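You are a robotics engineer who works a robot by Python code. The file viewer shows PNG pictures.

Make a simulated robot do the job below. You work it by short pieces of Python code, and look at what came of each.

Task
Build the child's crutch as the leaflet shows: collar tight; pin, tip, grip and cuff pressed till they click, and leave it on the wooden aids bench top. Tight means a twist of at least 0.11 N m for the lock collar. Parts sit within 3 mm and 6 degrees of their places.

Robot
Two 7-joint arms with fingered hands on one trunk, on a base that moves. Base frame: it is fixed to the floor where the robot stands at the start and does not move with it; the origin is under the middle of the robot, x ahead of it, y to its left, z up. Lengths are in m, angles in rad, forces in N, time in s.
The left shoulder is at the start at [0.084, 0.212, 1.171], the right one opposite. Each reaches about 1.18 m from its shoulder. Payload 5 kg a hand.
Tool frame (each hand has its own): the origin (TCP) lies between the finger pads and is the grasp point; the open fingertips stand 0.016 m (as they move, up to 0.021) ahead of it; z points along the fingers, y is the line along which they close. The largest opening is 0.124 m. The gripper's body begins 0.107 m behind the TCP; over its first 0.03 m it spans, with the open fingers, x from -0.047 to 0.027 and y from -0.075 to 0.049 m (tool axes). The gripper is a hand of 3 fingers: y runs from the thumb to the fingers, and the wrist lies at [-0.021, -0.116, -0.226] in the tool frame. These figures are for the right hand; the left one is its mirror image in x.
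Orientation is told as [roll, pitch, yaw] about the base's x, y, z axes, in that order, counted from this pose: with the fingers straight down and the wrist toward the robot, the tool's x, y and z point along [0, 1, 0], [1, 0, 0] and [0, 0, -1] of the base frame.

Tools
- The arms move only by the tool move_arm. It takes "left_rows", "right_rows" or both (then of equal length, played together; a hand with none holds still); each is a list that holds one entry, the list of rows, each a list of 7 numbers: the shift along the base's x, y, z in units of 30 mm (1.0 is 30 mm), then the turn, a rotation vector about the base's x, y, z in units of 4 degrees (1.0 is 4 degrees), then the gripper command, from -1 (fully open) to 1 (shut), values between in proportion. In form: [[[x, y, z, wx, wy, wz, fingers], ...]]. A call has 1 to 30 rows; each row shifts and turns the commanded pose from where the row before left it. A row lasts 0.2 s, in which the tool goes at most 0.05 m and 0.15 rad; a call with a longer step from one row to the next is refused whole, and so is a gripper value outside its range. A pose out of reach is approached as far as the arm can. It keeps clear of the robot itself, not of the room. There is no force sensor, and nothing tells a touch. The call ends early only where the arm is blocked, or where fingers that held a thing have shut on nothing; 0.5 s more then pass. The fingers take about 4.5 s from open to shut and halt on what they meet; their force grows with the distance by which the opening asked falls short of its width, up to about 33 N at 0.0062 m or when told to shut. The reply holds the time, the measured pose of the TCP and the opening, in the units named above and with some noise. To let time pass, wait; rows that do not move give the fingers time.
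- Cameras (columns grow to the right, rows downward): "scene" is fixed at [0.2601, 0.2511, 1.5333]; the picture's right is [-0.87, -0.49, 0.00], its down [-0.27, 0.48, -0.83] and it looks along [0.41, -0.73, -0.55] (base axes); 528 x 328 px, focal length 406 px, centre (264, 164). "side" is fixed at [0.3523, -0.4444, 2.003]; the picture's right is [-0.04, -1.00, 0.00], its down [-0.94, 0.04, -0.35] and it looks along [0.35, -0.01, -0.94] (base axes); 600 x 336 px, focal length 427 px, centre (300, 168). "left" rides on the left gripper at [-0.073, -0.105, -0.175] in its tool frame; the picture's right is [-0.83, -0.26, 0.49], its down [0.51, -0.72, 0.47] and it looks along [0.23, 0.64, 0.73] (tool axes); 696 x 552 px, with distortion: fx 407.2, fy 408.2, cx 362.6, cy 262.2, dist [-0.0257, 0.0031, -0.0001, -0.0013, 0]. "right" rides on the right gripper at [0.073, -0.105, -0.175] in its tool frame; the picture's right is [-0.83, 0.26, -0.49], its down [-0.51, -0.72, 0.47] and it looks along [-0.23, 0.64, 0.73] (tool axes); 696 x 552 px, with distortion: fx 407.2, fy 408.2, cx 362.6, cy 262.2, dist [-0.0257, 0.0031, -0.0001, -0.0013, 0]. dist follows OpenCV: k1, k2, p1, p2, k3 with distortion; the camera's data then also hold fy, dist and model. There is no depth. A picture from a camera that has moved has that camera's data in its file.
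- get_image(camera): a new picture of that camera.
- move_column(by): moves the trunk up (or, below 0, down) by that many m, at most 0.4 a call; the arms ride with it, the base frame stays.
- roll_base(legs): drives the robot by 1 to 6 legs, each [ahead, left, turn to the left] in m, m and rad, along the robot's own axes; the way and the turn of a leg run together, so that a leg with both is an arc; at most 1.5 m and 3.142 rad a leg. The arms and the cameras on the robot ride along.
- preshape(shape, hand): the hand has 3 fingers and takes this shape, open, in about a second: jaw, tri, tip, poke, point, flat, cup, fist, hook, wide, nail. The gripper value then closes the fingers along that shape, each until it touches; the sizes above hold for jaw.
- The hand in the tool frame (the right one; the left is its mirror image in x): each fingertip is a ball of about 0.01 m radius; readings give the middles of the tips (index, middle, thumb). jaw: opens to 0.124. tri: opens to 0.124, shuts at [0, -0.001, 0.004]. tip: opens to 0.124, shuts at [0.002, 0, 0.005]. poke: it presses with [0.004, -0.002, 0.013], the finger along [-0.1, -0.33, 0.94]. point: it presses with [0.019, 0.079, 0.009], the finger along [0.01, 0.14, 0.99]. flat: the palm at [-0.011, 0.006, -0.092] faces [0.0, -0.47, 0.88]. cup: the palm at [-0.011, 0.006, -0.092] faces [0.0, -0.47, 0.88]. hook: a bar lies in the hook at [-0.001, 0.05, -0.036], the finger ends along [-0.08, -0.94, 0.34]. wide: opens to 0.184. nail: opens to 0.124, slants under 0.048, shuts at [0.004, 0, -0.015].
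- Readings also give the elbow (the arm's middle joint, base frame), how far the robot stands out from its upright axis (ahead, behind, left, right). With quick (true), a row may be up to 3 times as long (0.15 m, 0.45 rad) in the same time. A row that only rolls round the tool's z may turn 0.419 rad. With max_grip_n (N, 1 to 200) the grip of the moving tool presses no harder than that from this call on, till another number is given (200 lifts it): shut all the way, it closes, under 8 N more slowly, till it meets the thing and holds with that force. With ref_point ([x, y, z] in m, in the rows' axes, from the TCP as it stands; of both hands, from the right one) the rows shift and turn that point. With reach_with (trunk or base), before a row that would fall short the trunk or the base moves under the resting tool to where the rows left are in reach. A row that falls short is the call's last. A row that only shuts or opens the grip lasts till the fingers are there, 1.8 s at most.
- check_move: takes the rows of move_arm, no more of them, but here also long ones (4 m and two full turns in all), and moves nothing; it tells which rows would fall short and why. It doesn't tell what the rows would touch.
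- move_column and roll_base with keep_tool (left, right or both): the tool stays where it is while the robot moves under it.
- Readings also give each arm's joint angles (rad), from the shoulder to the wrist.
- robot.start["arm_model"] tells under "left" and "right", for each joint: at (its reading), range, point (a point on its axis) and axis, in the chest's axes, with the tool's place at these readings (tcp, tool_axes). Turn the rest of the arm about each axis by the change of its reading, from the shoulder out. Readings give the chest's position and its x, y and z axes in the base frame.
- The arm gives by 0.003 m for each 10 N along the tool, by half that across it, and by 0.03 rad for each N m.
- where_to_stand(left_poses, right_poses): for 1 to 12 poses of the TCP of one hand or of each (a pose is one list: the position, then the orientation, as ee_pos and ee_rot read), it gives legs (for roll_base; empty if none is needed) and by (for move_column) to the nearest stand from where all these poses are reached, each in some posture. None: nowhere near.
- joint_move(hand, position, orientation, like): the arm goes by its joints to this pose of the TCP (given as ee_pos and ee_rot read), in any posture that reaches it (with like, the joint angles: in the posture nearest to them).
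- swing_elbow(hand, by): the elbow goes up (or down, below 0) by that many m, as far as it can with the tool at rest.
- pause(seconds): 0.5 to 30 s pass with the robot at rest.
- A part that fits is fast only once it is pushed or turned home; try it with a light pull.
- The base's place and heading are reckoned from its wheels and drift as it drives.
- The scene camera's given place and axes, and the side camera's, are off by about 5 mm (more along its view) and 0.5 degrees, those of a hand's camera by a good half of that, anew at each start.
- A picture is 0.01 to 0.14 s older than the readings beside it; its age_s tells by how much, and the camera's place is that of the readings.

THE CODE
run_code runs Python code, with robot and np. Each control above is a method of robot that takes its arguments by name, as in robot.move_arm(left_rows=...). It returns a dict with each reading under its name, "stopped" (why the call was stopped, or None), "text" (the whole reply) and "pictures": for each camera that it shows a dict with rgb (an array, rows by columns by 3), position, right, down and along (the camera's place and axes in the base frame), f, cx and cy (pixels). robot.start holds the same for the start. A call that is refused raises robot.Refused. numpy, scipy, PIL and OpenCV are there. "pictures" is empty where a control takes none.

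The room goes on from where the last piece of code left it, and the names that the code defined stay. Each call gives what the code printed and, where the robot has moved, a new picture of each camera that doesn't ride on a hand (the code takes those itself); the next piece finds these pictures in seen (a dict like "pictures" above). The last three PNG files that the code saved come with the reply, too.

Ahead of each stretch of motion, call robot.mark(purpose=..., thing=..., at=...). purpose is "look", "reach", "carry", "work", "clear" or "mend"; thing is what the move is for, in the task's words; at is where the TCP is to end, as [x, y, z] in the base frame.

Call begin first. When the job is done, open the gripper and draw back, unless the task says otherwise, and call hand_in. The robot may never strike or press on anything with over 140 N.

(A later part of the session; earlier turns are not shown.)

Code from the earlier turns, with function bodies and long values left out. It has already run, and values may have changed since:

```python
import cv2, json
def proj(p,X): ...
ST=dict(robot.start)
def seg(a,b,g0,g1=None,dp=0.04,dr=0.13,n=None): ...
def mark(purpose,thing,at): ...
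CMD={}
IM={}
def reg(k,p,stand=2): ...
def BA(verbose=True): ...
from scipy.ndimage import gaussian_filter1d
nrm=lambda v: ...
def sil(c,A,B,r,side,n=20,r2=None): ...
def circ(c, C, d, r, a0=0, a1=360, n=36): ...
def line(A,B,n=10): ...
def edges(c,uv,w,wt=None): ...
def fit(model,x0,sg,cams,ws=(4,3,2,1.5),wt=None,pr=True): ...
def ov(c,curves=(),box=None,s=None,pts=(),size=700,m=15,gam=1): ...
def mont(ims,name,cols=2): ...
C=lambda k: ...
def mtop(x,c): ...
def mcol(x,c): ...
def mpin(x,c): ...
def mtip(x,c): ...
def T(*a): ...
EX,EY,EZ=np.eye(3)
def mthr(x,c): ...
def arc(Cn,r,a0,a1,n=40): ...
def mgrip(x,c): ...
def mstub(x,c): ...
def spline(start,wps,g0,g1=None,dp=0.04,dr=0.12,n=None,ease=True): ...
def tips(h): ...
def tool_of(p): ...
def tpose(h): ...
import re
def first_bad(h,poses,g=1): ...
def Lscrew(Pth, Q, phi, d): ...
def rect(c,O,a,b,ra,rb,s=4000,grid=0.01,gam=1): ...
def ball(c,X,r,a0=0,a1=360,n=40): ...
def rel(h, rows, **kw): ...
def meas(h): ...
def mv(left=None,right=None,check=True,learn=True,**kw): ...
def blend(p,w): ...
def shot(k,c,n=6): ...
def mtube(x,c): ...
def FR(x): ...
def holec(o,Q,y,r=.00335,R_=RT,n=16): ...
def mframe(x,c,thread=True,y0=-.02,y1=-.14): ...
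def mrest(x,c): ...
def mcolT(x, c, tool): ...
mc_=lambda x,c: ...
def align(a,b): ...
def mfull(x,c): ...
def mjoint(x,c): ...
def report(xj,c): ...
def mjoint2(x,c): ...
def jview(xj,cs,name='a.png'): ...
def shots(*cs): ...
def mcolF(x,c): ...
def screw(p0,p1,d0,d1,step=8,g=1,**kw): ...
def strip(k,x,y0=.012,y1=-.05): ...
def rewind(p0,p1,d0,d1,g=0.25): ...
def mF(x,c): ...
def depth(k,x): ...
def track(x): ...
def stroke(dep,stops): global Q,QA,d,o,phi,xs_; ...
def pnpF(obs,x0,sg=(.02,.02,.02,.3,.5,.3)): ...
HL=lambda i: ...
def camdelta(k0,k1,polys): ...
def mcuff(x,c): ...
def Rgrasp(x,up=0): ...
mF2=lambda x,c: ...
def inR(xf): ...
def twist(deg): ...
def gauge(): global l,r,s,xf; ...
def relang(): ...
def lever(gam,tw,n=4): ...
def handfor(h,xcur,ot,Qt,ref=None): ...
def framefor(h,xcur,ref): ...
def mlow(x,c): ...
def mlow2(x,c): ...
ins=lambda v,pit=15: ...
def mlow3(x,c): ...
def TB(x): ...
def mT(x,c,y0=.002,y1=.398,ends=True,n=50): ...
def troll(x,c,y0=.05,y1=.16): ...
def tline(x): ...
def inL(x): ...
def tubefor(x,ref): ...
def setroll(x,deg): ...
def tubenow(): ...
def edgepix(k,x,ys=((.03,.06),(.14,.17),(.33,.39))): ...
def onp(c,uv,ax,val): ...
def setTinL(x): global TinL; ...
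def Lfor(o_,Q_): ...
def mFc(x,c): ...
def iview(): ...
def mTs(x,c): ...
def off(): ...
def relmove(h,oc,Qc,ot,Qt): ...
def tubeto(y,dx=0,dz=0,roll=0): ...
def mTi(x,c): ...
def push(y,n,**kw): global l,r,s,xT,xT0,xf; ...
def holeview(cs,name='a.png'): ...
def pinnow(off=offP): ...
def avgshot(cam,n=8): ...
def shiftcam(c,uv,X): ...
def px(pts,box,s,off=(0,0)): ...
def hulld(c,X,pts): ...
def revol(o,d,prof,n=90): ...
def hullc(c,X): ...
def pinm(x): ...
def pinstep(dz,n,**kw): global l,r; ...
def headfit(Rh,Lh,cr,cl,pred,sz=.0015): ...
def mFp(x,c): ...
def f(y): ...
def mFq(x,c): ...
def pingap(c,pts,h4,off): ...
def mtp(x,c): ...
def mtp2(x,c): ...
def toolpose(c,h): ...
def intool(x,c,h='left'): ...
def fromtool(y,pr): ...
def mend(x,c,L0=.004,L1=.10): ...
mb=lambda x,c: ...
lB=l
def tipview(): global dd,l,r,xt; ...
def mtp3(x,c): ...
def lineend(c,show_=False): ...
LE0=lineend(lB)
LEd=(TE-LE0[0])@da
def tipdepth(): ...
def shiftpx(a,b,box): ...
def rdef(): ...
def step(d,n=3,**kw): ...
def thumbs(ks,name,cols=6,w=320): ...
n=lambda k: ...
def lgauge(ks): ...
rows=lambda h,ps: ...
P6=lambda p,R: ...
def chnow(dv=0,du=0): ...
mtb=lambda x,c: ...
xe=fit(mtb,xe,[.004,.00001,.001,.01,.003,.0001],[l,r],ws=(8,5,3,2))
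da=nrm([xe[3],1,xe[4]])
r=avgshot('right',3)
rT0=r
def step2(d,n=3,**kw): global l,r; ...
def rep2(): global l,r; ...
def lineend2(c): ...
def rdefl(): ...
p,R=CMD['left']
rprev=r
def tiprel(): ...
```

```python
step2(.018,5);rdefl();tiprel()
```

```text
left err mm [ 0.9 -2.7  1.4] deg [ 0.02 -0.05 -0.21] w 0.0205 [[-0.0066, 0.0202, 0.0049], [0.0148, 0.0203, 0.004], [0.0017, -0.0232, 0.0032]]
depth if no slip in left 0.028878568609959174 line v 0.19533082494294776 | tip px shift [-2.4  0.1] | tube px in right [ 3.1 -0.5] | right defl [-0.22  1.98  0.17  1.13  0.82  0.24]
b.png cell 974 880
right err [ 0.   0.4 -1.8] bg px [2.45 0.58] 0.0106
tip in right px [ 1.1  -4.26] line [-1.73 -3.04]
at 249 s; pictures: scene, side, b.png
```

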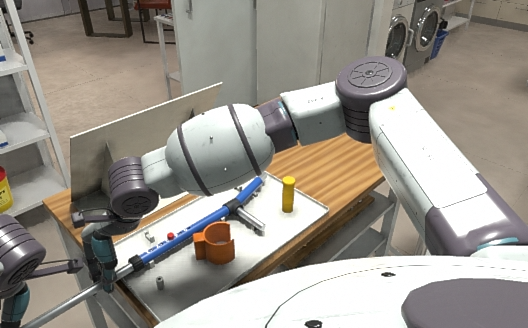

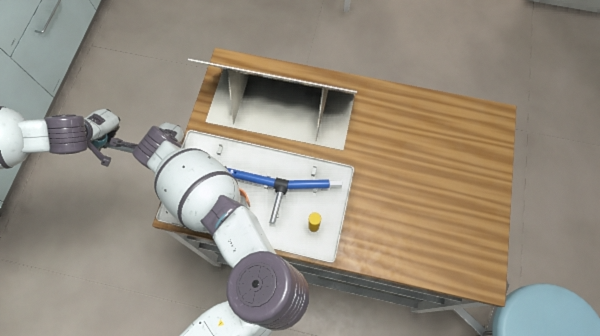

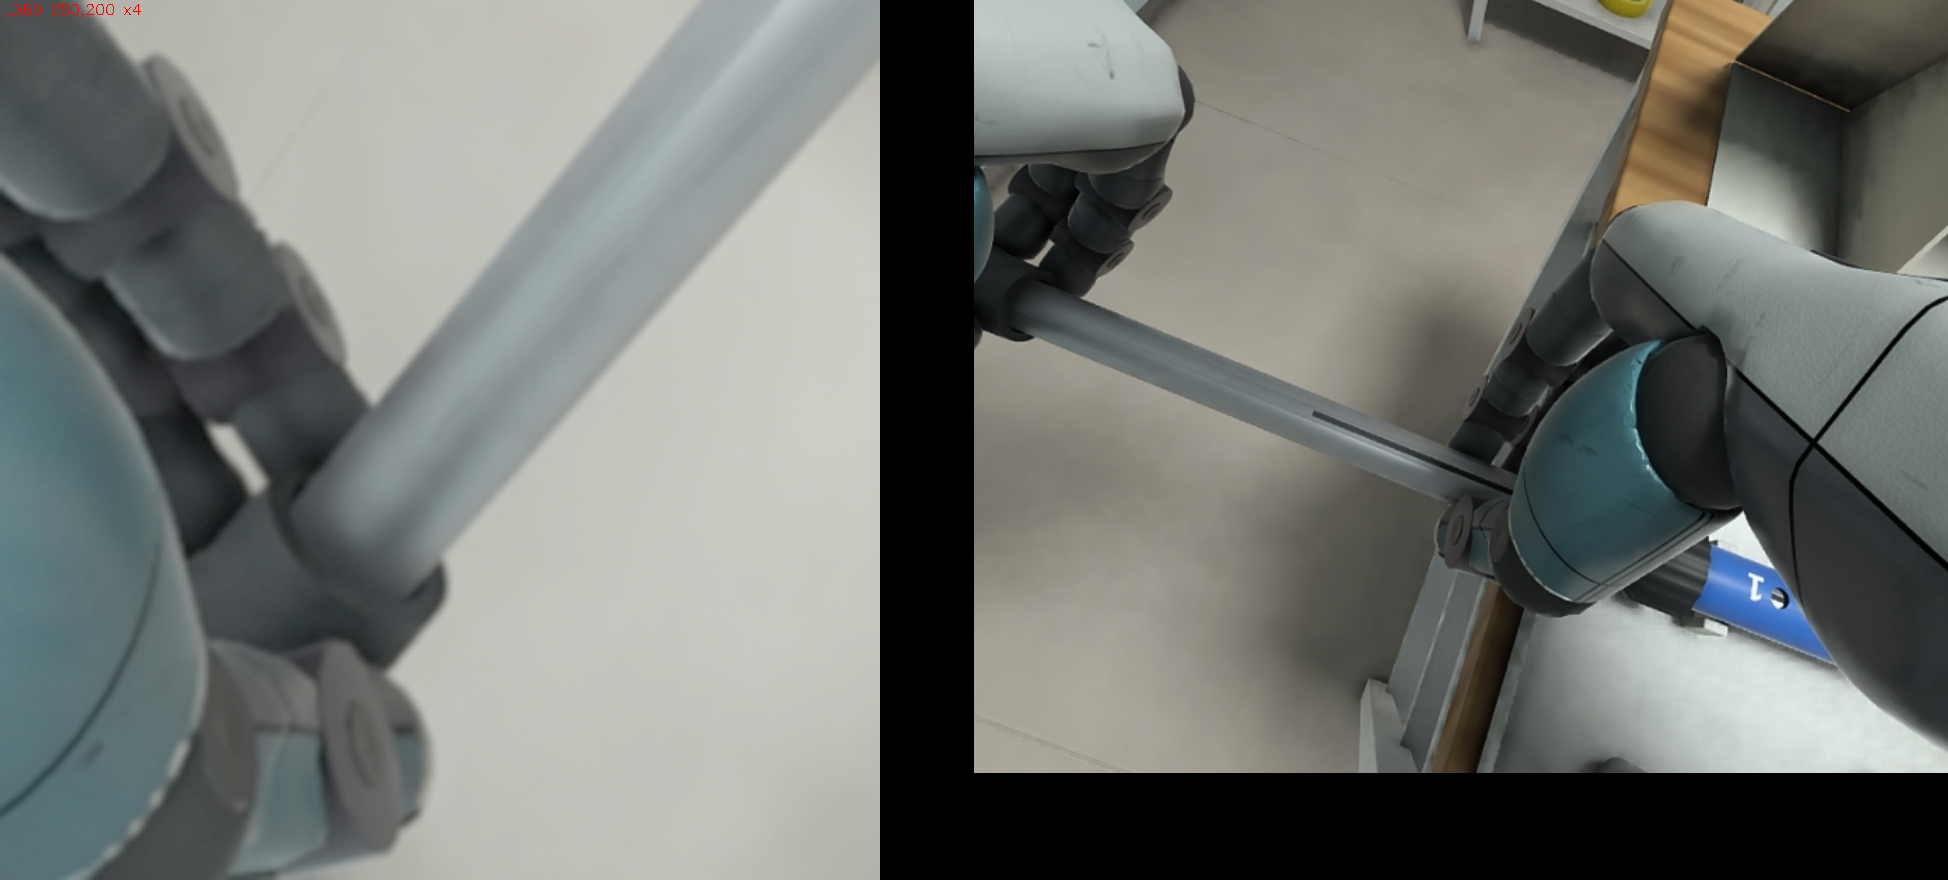

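```python
ims=[]
for k,c0_ in (('R72',(.7279,0)),('R65',(.7279,0)),('R20',(.7279,0)),('R44',(.7279,0)),('L59',(.7279,0)),('R161',(.7305,.0005)),('L180',(.7305,.0005)),('L187',(.7305,.0005))):
    c=C(k)
    m1=lambda x,c:[circ(c,[x[0],x[1],.8942],EZ,x[2],0,360,40),circ(c,[x[0],x[1],.8942],EZ,x[3],0,360,40)]
    x1=fit(m1,[*c0_,.0101,.014],[.003,.003,.0005,.0005],[c],ws=(4,3,2,1.5),pr=False)
    w=c['position']-[x1[0],x1[1],.8942];t=np.hypot(*w[:2])/w[2];a=np.degrees(np.arccos(min(.95,t*.028/.02)))*.8
    m2=lambda x,c:[circ(c,[x1[0],x1[1],.8942-x[0]],EZ,x[1],180-a,180+a,24)]
    x2=fit(m2,[.028,x1[2]],[.005,.0002],[c],ws=(4,3,2,1.5),pr=False)
    m3=lambda x,c:[circ(c,[x1[0],x1[1],.8942-x[0]],EZ,x[1],-85,85,30)]
    x3=fit(m3,[.039,.0186],[.005,.0005],[c],ws=(4,3,2,1.5),pr=False)
    print(k,'tan',round(t,2),x1,'bore',x2,'base',x3);ims.append(ov(c,m1(x1,c)+m2(x2,c)+m3(x3,c),size=490,m=4,gam=.5))
mont(ims,'a.png',4)
```

```text
R72 tan 0.47 [0.7278 0.0005 0.0105 0.0139] bore [0.0298 0.0104] base [0.0387 0.0189]
R65 tan 0.47 [0.7279 0.0006 0.0105 0.0139] bore [0.0297 0.0104] base [0.0387 0.0189]
R20 tan 0.23 [0.7272 0.0013 0.0104 0.014 ] bore [0.031  0.0104] base [0.0384 0.0189]
R44 tan 0.56 [0.7285 0.0014 0.0105 0.014 ] bore [0.0295 0.0105] base [0.039 0.019]
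L59 tan 0.27 [ 0.727  -0.0008  0.0101  0.014 ] bore [0.0295 0.0101] base [0.0387 0.0189]
R161 tan 0.47 [0.7305 0.0013 0.0105 0.014 ] bore [0.0298 0.0104] base [0.039  0.0189]
L180 tan 0.51 [ 0.7306 -0.0003  0.0104  0.0141] bore [0.0294 0.0104] base [0.0396 0.0189]
L187 tan 0.45 [0.7307 0.001  0.0103 0.0141] bore [0.0293 0.0103] base [0.039  0.0189]
a.png cell 488 476
at 249 s; pictures: a.png
```

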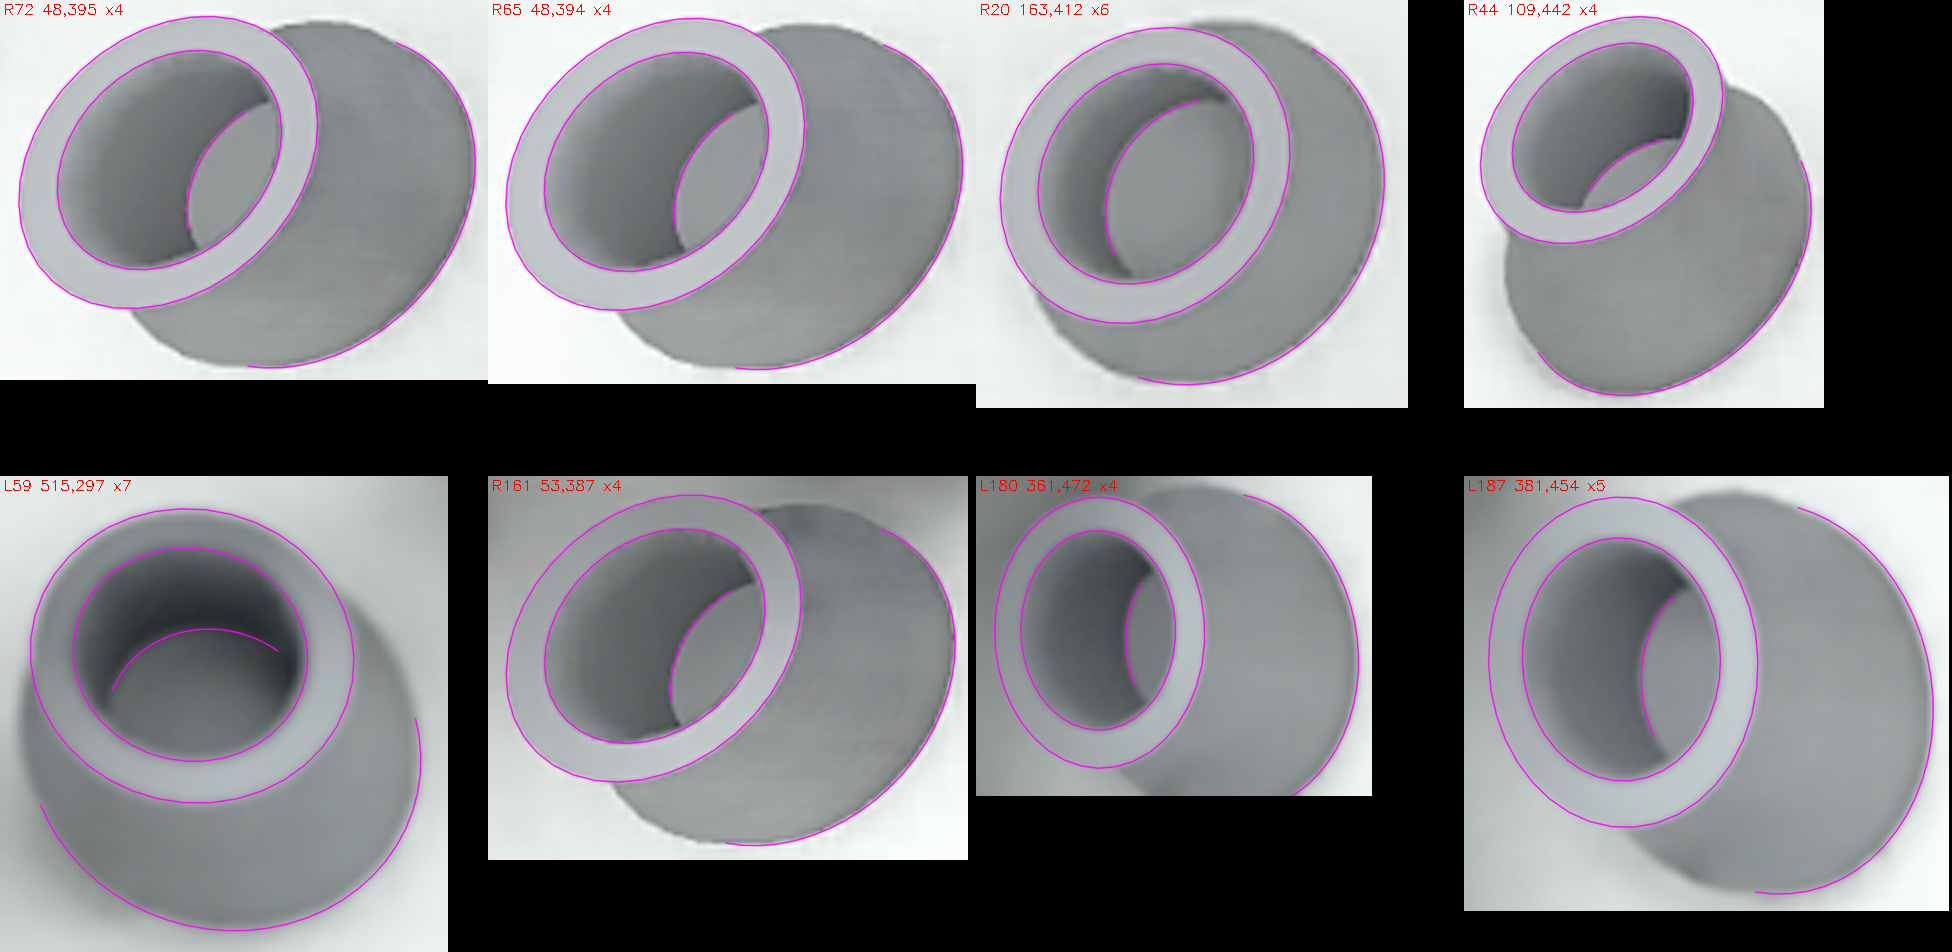

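```python
p,R=CMD['left'];p1=p-da*.0035
mark('clear','tip',p1)
mv([(p1,R,1),(p1,R,1)],[CMD['right']+(1,)],learn=False,max_grip_n=12)
l=avgshot('left',6);r=avgshot('right',6);rdefl()
def mouth(c,v0):
    x=fit(lambda x,c:mend(x,c,.045,.17)[:2],xe,[.004,.00001,.001,.01,.003,.0001],[c],ws=(8,5,3,2),pr=False);o=x[:3];d=nrm([x[3],1,x[4]])
    return o,d
ims=[]
for c in (l,r):
    o,d=mouth(c,0);e=lineend2(c) if c is l else lineend(c)[0];print(e)
    cur=[circ(c,e+d*(LEd-dep),d,.014,-130,130,50) for dep in (.028,)]
    ims+= [ov(c,cur,size=900,m=12,gam=.4)]
o,d=mouth(lB,0);e=LE0[0];ims+=[ov(lB,[circ(lB,e+d*LEd,d,r_,-100,100,50) for r_ in (.0084,)]+[circ(lB,e+d*(LEd-.001),d,.0094,-100,100,50)],size=900,m=12,gam=.8)]
mont(ims,'a.png')
for k in ('L59','L64','L65','L70','L72'): print(k,end=' ')
```

```text
left err mm [1.  0.1 0.4] deg [ 0.08  0.05 -0.09] w 0.0224 [[-0.0084, 0.0203, 0.0047], [0.0148, 0.0203, 0.004], [0.0026, -0.0241, 0.0028]]
right err mm [-0.3 -0.9 -1.7] deg [ 0.05 -0.1   0.11] w 0.0125 [[0.0081, 0.0159, 0.0037], [-0.0155, 0.0141, 0.0049], [0.0008, -0.0168, 0.0029]]
right err [-0.3 -0.9 -1.7] bg px [ 0.77 -0.19] 0.0125
[0.8097 0.1952 0.8757]
[0.8088 0.1963 0.8755]
a.png cell 897 900
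L59 L64 L65 L70 L72
at 250 s; pictures: scene, side, a.png
```

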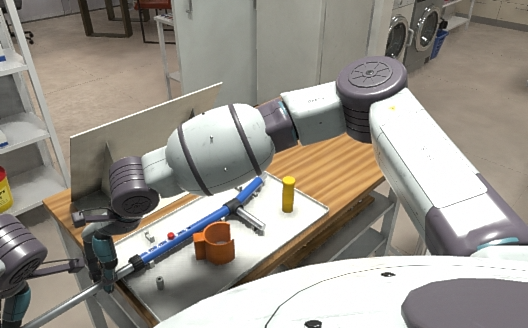

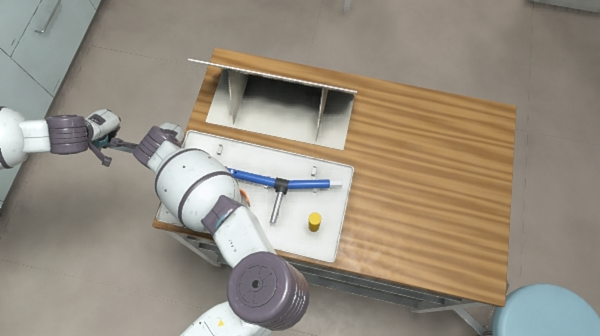

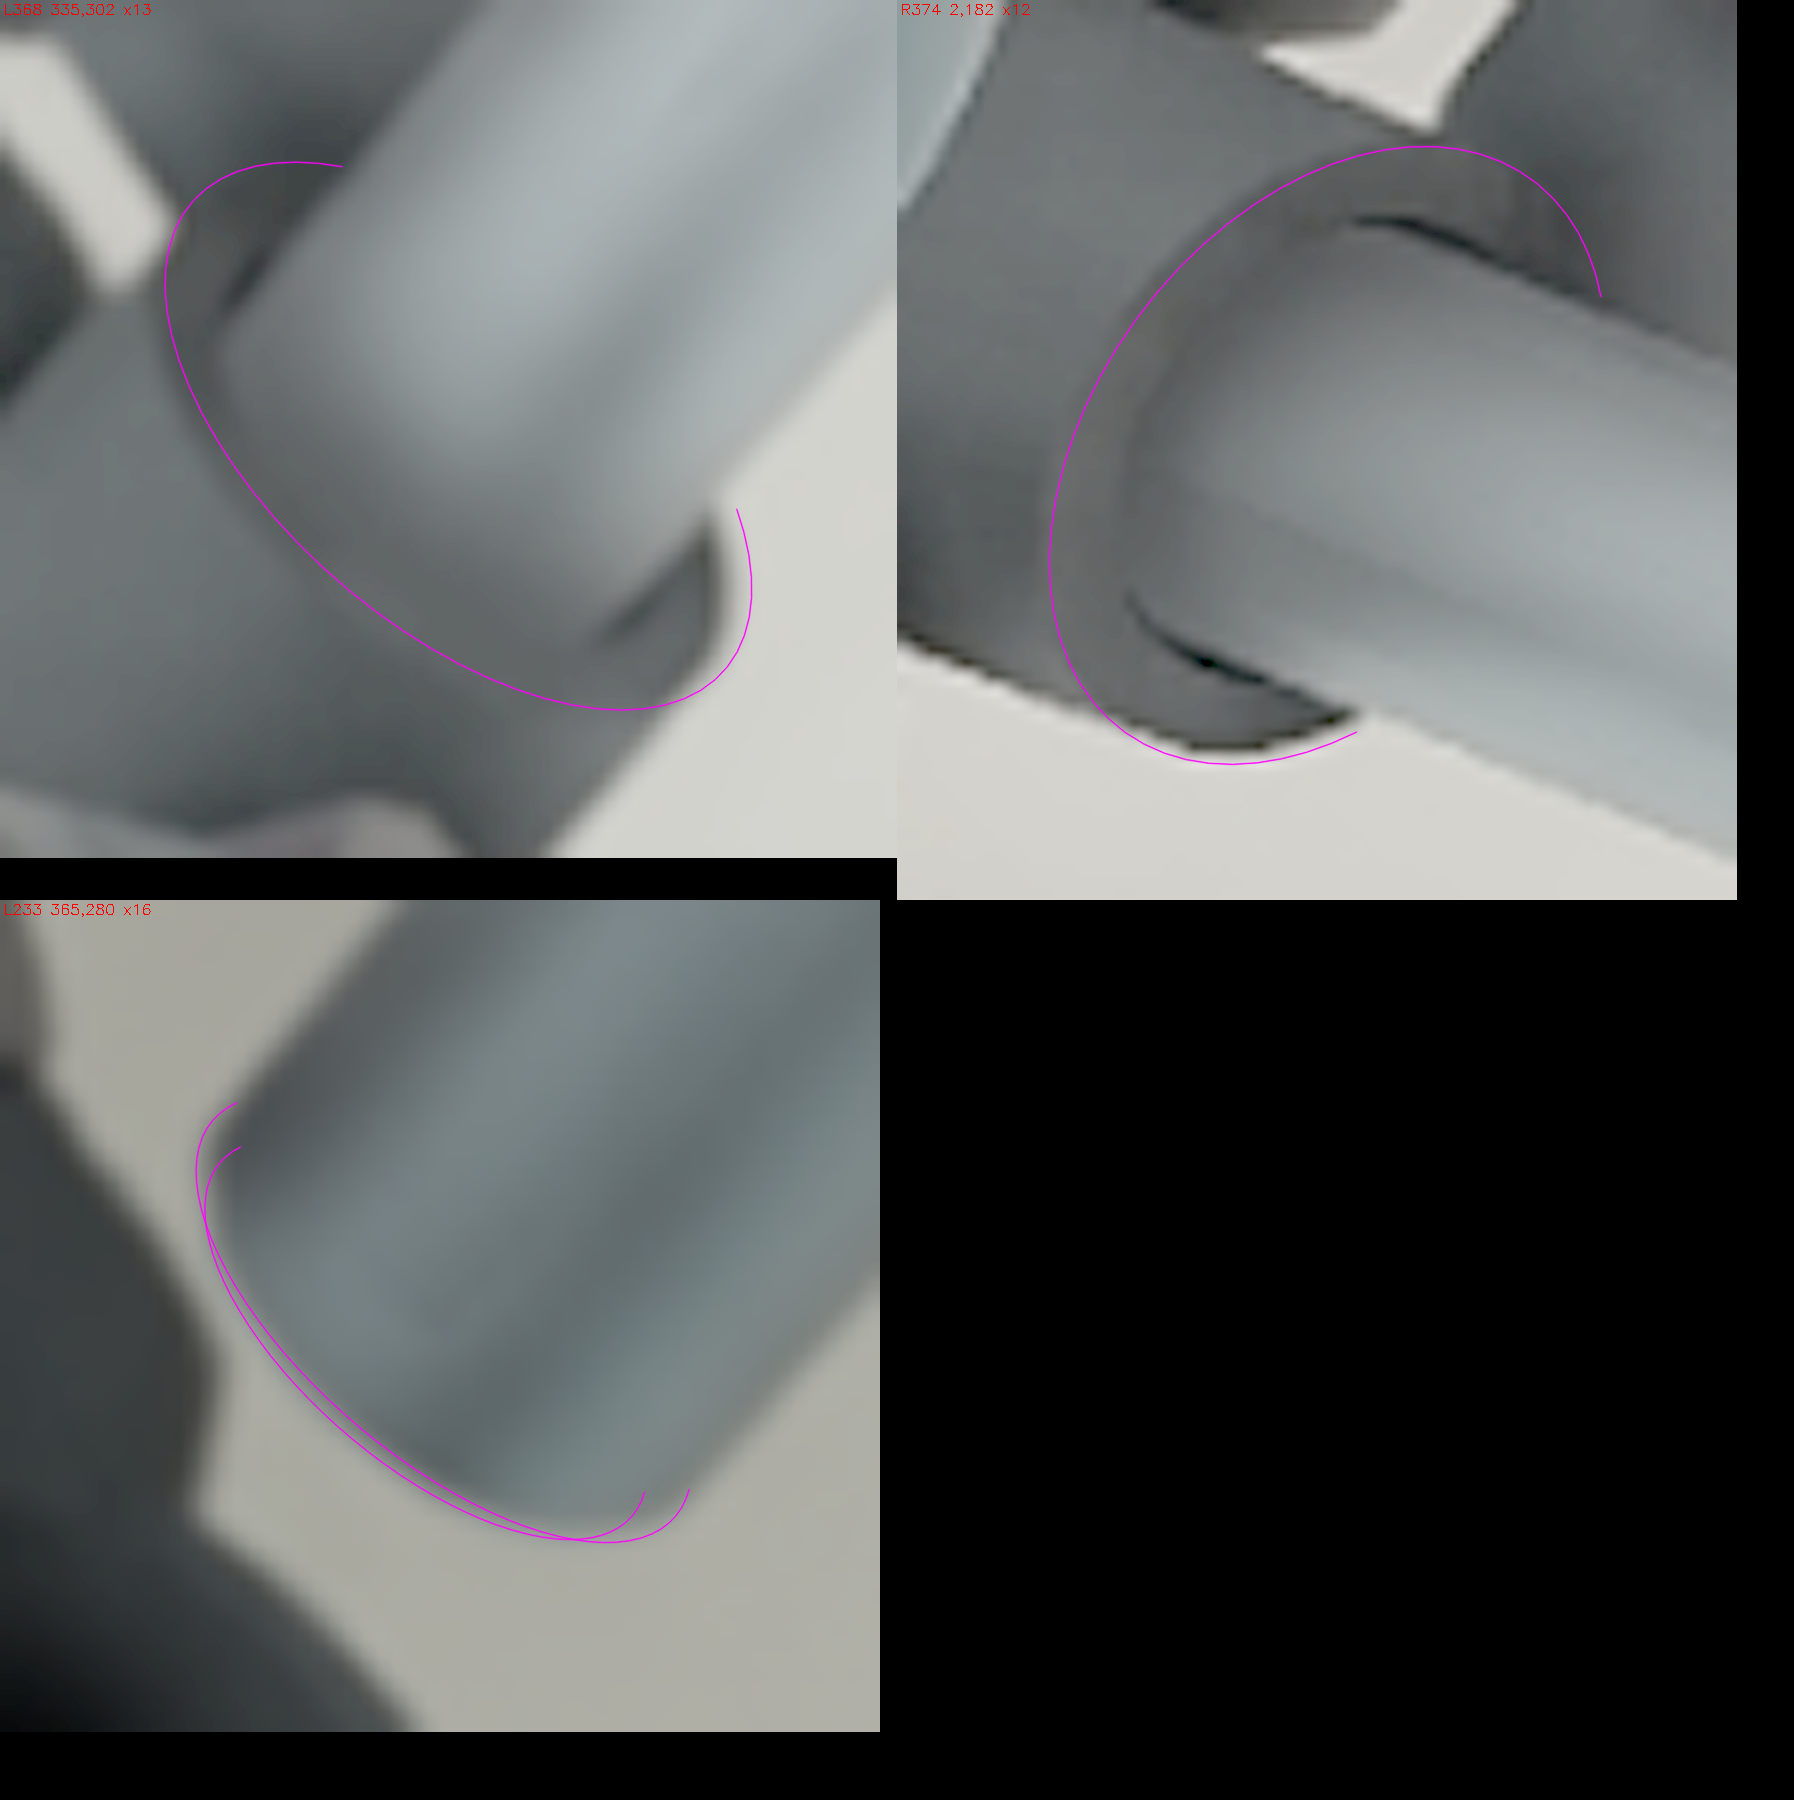

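```python
ks=[k for k in IM if k[0]=='R' and 333<int(re.sub(r'\D','',k) or 0)<375];print(ks)
for k in ('R338','R342','R346','R350','R354','R358','R362','R374'):
    c=dict(C('R374'));c['rgb']=IM[k]['rgb']
    x=fit(lambda x,c:mend(x,c,.045,.18)[:2],xe,[.004,.00001,.00001,.01,.00001,.0001],[c],ws=(8,5,3,2),pr=False);o=x[:3];d=nrm([x[3],1,x[4]])
    s_=np.arange(.12,.16,.00005);best=None
    for a in np.radians(np.arange(-12,12,1.)):
        X=o-s_[:,None]*d+.0096*np.array([np.sin(a),0,np.cos(a)]);uv=(proj(c,X)-.5).astype(np.float32)
        g=cv2.remap(c['rgb'].mean(2).astype(np.float32),uv[None,:,0],uv[None,:,1],cv2.INTER_CUBIC)[0];gd=gaussian_filter1d(g,10,order=1);i=gd.argmin()
        if best is None or gd[i]<best[0]: best=(gd[i],s_[i],a)
    out=[]
    for rr_ in (.0112,.012,.0128):
        s2=np.arange(.0,.06,.00005);X=sil(c,o,o-d*.06,rr_,1,len(s2));X2=sil(c,o,o-d*.06,rr_,-1,len(s2));X=X if proj(c,X)[0,1]>proj(c,X2)[0,1] else X2
        uv=(proj(c,X)-.5).astype(np.float32);g=cv2.remap(c['rgb'].mean(2).astype(np.float32),uv[None,:,0],uv[None,:,1],cv2.INTER_CUBIC,borderMode=cv2.BORDER_REPLICATE)[0]
        out.append(s2[gaussian_filter1d(g,14,order=1).argmax()])
    print(k,'line',round(best[1]*1000,2),'tip-line',((np.array(out)-best[1]+LEd)*1000).round(2),'bg',shiftpx(rT0,IM[k],(525,30,640,100)).round(2))
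```

```text
['R334', 'R337', 'R338', 'R341', 'R342', 'R345', 'R346', 'R349', 'R350', 'R353', 'R354', 'R357', 'R358', 'R361', 'R362', 'R369', 'R370', 'R371', 'R372', 'R373', 'R374']
R338 line 138.8 tip-line [15.6 14.4 12.5] bg [0.02 0.01]
R342 line 139.15 tip-line [22.15 21.25 20.  ] bg [-1.52 -0.75]
R346 line 140.25 tip-line [24.1  23.25 22.15] bg [-6.09 -2.94]
R350 line 141.5 tip-line [28.55 27.85 26.65] bg [-6.22 -2.69]
R354 line 141.45 tip-line [32.85 31.95 30.9 ] bg [-5.76 -2.54]
R358 line 141.6 tip-line [32.9  32.05 31.05] bg [-6.43 -2.5 ]
R362 line 139.95 tip-line [33.55 32.65 31.3 ] bg [2.45 0.57]
R374 line 139.55 tip-line [33.05 32.15 31.1 ] bg [ 0.77 -0.19]
at 250 s; pictures: none, as the robot has not moved
```

```python
def tipline(rgb):
    c=dict(C('R374'));c['rgb']=rgb
    x=fit(lambda x,c:mend(x,c,.055,.18)[:2],xe,[.004,.00001,.00001,.01,.00001,.0001],[c],ws=(8,5,3,2),pr=False);o=x[:3];d=nrm([x[3],1,x[4]])
    s_=np.arange(.12,.17,.00005);best=None
    for a in np.radians(np.arange(-12,12,1.)):
        X=o-s_[:,None]*d+.0096*np.array([np.sin(a),0,np.cos(a)]);uv=(proj(c,X)-.5).astype(np.float32)
        g=cv2.remap(c['rgb'].mean(2).astype(np.float32),uv[None,:,0],uv[None,:,1],cv2.INTER_CUBIC)[0];gd=gaussian_filter1d(g,10,order=1);i=gd.argmin()
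        if best is None or gd[i]<best[0]: best=(gd[i],s_[i],a)
    out=[]
    for rr_ in (.0112,.012,.0128):
        s2=np.arange(.0,.06,.00005);X=sil(c,o,o-d*.06,rr_,1,len(s2));X2=sil(c,o,o-d*.06,rr_,-1,len(s2));X=X if proj(c,X)[0,1]>proj(c,X2)[0,1] else X2
        uv=(proj(c,X)-.5).astype(np.float32);g=cv2.remap(c['rgb'].mean(2).astype(np.float32),uv[None,:,0],uv[None,:,1],cv2.INTER_CUBIC,borderMode=cv2.BORDER_REPLICATE)[0]
        out.append(s2[gaussian_filter1d(g,14,order=1).argmax()])
    print('line',round(best[1]*1000,2),round(np.degrees(best[2])),'tip-line',((np.array(out)-best[1]+LEd)*1000).round(2),'bg',shiftpx(rT0,c,(525,30,640,100)).round(2))
p,R=CMD['left'];pN=meas('left')[0]
mark('work','tip',p-da*.012)
mv([(p,R,1)]*2+seg((p,R),(p-da*.016,R),1,n=5),[CMD['right']+(1,)],learn=False,max_grip_n=200)
rep2();rdefl();tipline(r['rgb'])
```

```text
left err mm [ 1.3  6.5 -0.8] deg [ 0.57 -0.16  0.56] w 0.0182 [[-0.0088, 0.0188, 0.005], [0.0152, 0.0183, 0.005], [0.0053, -0.0231, 0.0039]]
right err mm [-0.4 -5.8 -2.7] deg [-0.26  0.11 -0.25] w 0.0104 [[0.0081, 0.0159, 0.0037], [-0.016, 0.0134, 0.0051], [-0.001, -0.0156, 0.0031]]
depth if no slip in left 0.0321829486455418 line v 0.18762077420976322 | tip px shift [-5.6  3.5] | tube px in right [5.  0.5] | right defl [-2.98 -3.1   1.03 20.97  0.34 25.79]
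b.png cell 974 880
right err [-0.4 -5.8 -2.7] bg px [-5.93 -4.31] 0.0104
line 141.05 1 tip-line [32.95 32.05 31.  ] bg [-5.93 -4.31]
at 252 s; pictures: scene, side, b.png
```

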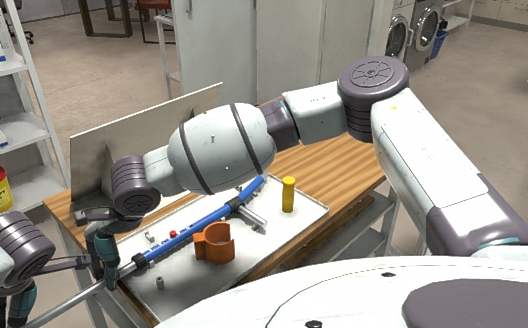

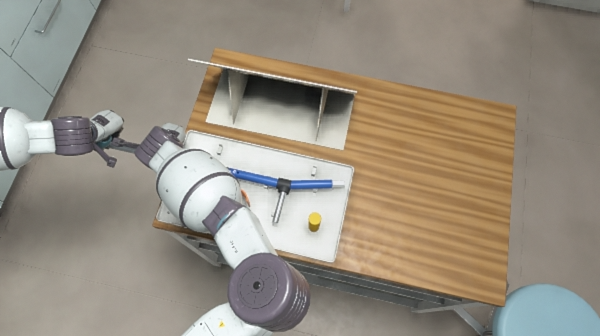

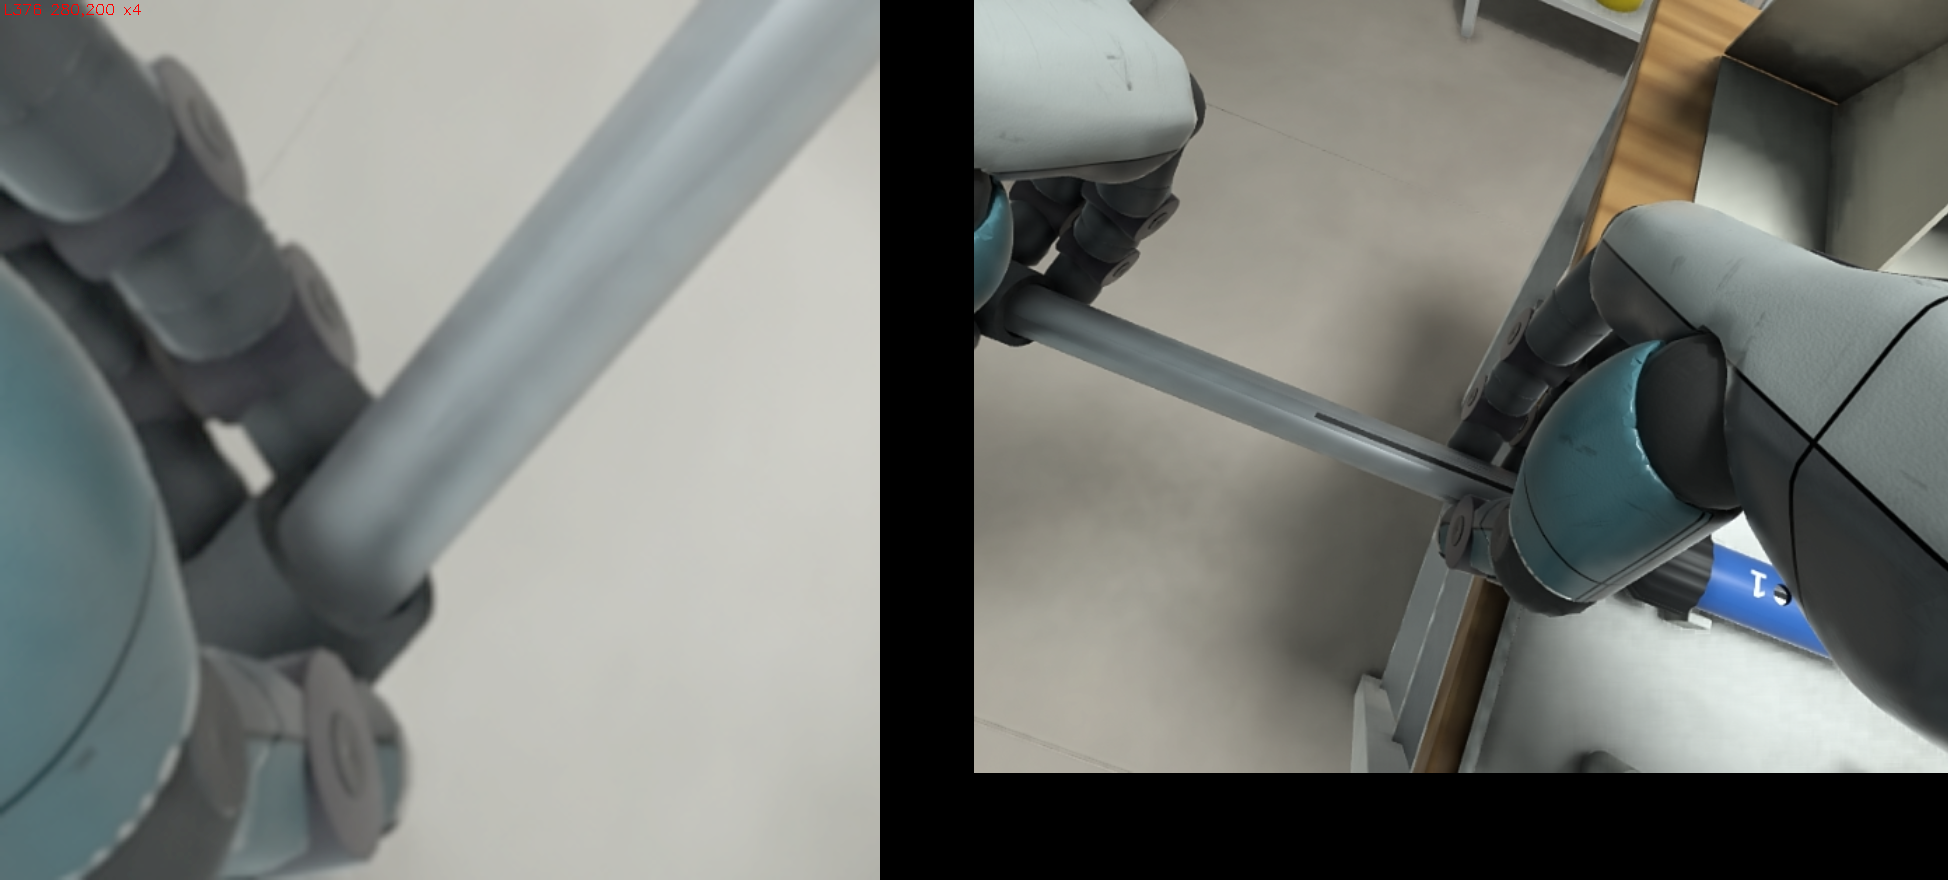

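```python
step2(-.006,3);rdefl();tipline(r['rgb'])
```

```text
left err mm [ 1.8  7.5 -0.9] deg [ 0.63 -0.23  0.61] w 0.0179 [[-0.0073, 0.0193, 0.0051], [0.0152, 0.0183, 0.005], [0.0053, -0.0231, 0.0039]]
depth if no slip in left 0.03242928333165625 line v 0.18321552023306809 | tip px shift [-6.4  4.1] | tube px in right [12.9  2.4] | right defl [-3.75 -3.15  1.51 18.94  1.29 22.42]
b.png cell 974 880
right err [ 0.3 -6.6 -2.2] bg px [-8.25 -5.67] 0.01
line 145.05 1 tip-line [32.55 31.7  30.9 ] bg [-8.25 -5.67]
at 253 s; pictures: scene, side, b.png
```

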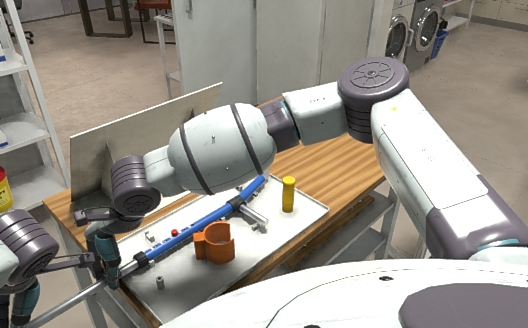

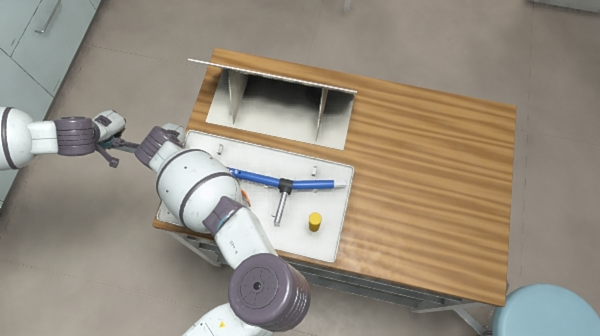

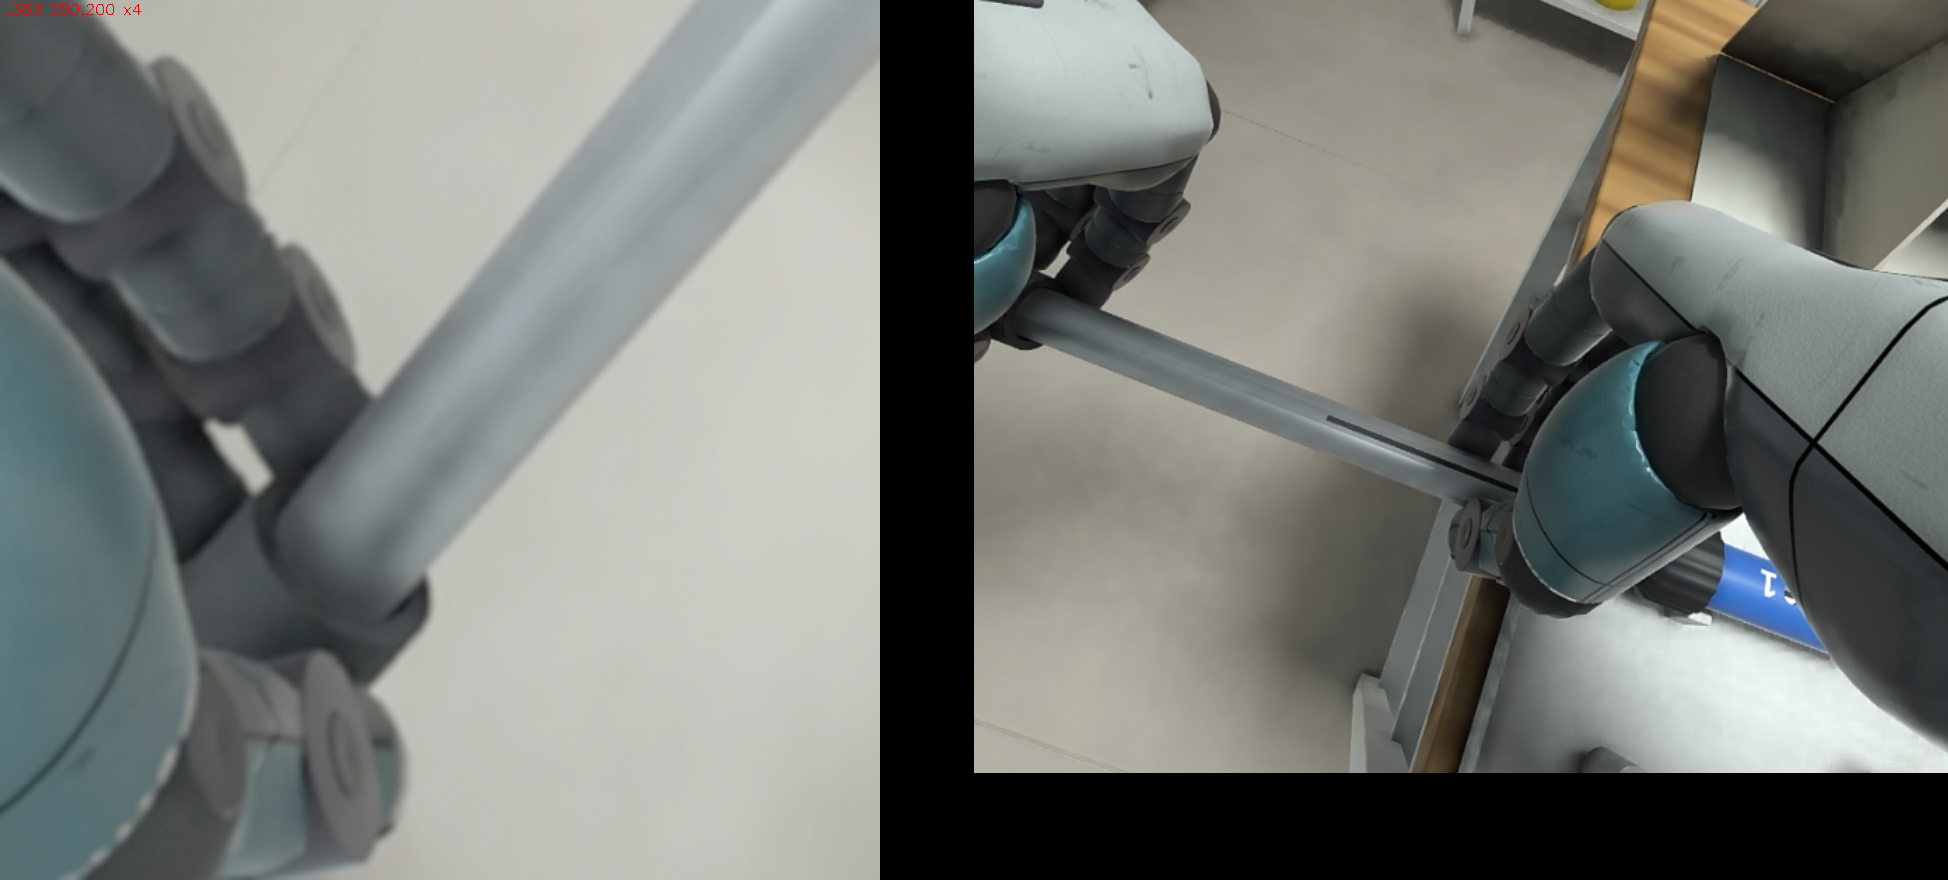

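```python
step2(.025,5);rdefl();tipline(r['rgb'])
```

```text
left err mm [ 0.5 -3.1  1. ] deg [-0.02  0.04 -0.15] w 0.0184 [[-0.0089, 0.0182, 0.0047], [0.0135, 0.0191, 0.0042], [0.0032, -0.0226, 0.003]]
depth if no slip in left 0.029608876800669287 line v 0.1950109072726406 | tip px shift [-3.1  0.9] | tube px in right [8.4 0.4] | right defl [ 3.31  3.32 -4.26 -3.88 -1.8  -7.68]
b.png cell 974 880
right err [-0.9  2.3 -1.6] bg px [ 2.93 -1.24] 0.0099
line 142.55 0 tip-line [33.35 32.5  31.3 ] bg [ 2.93 -1.24]
at 255 s; pictures: scene, side, b.png
```

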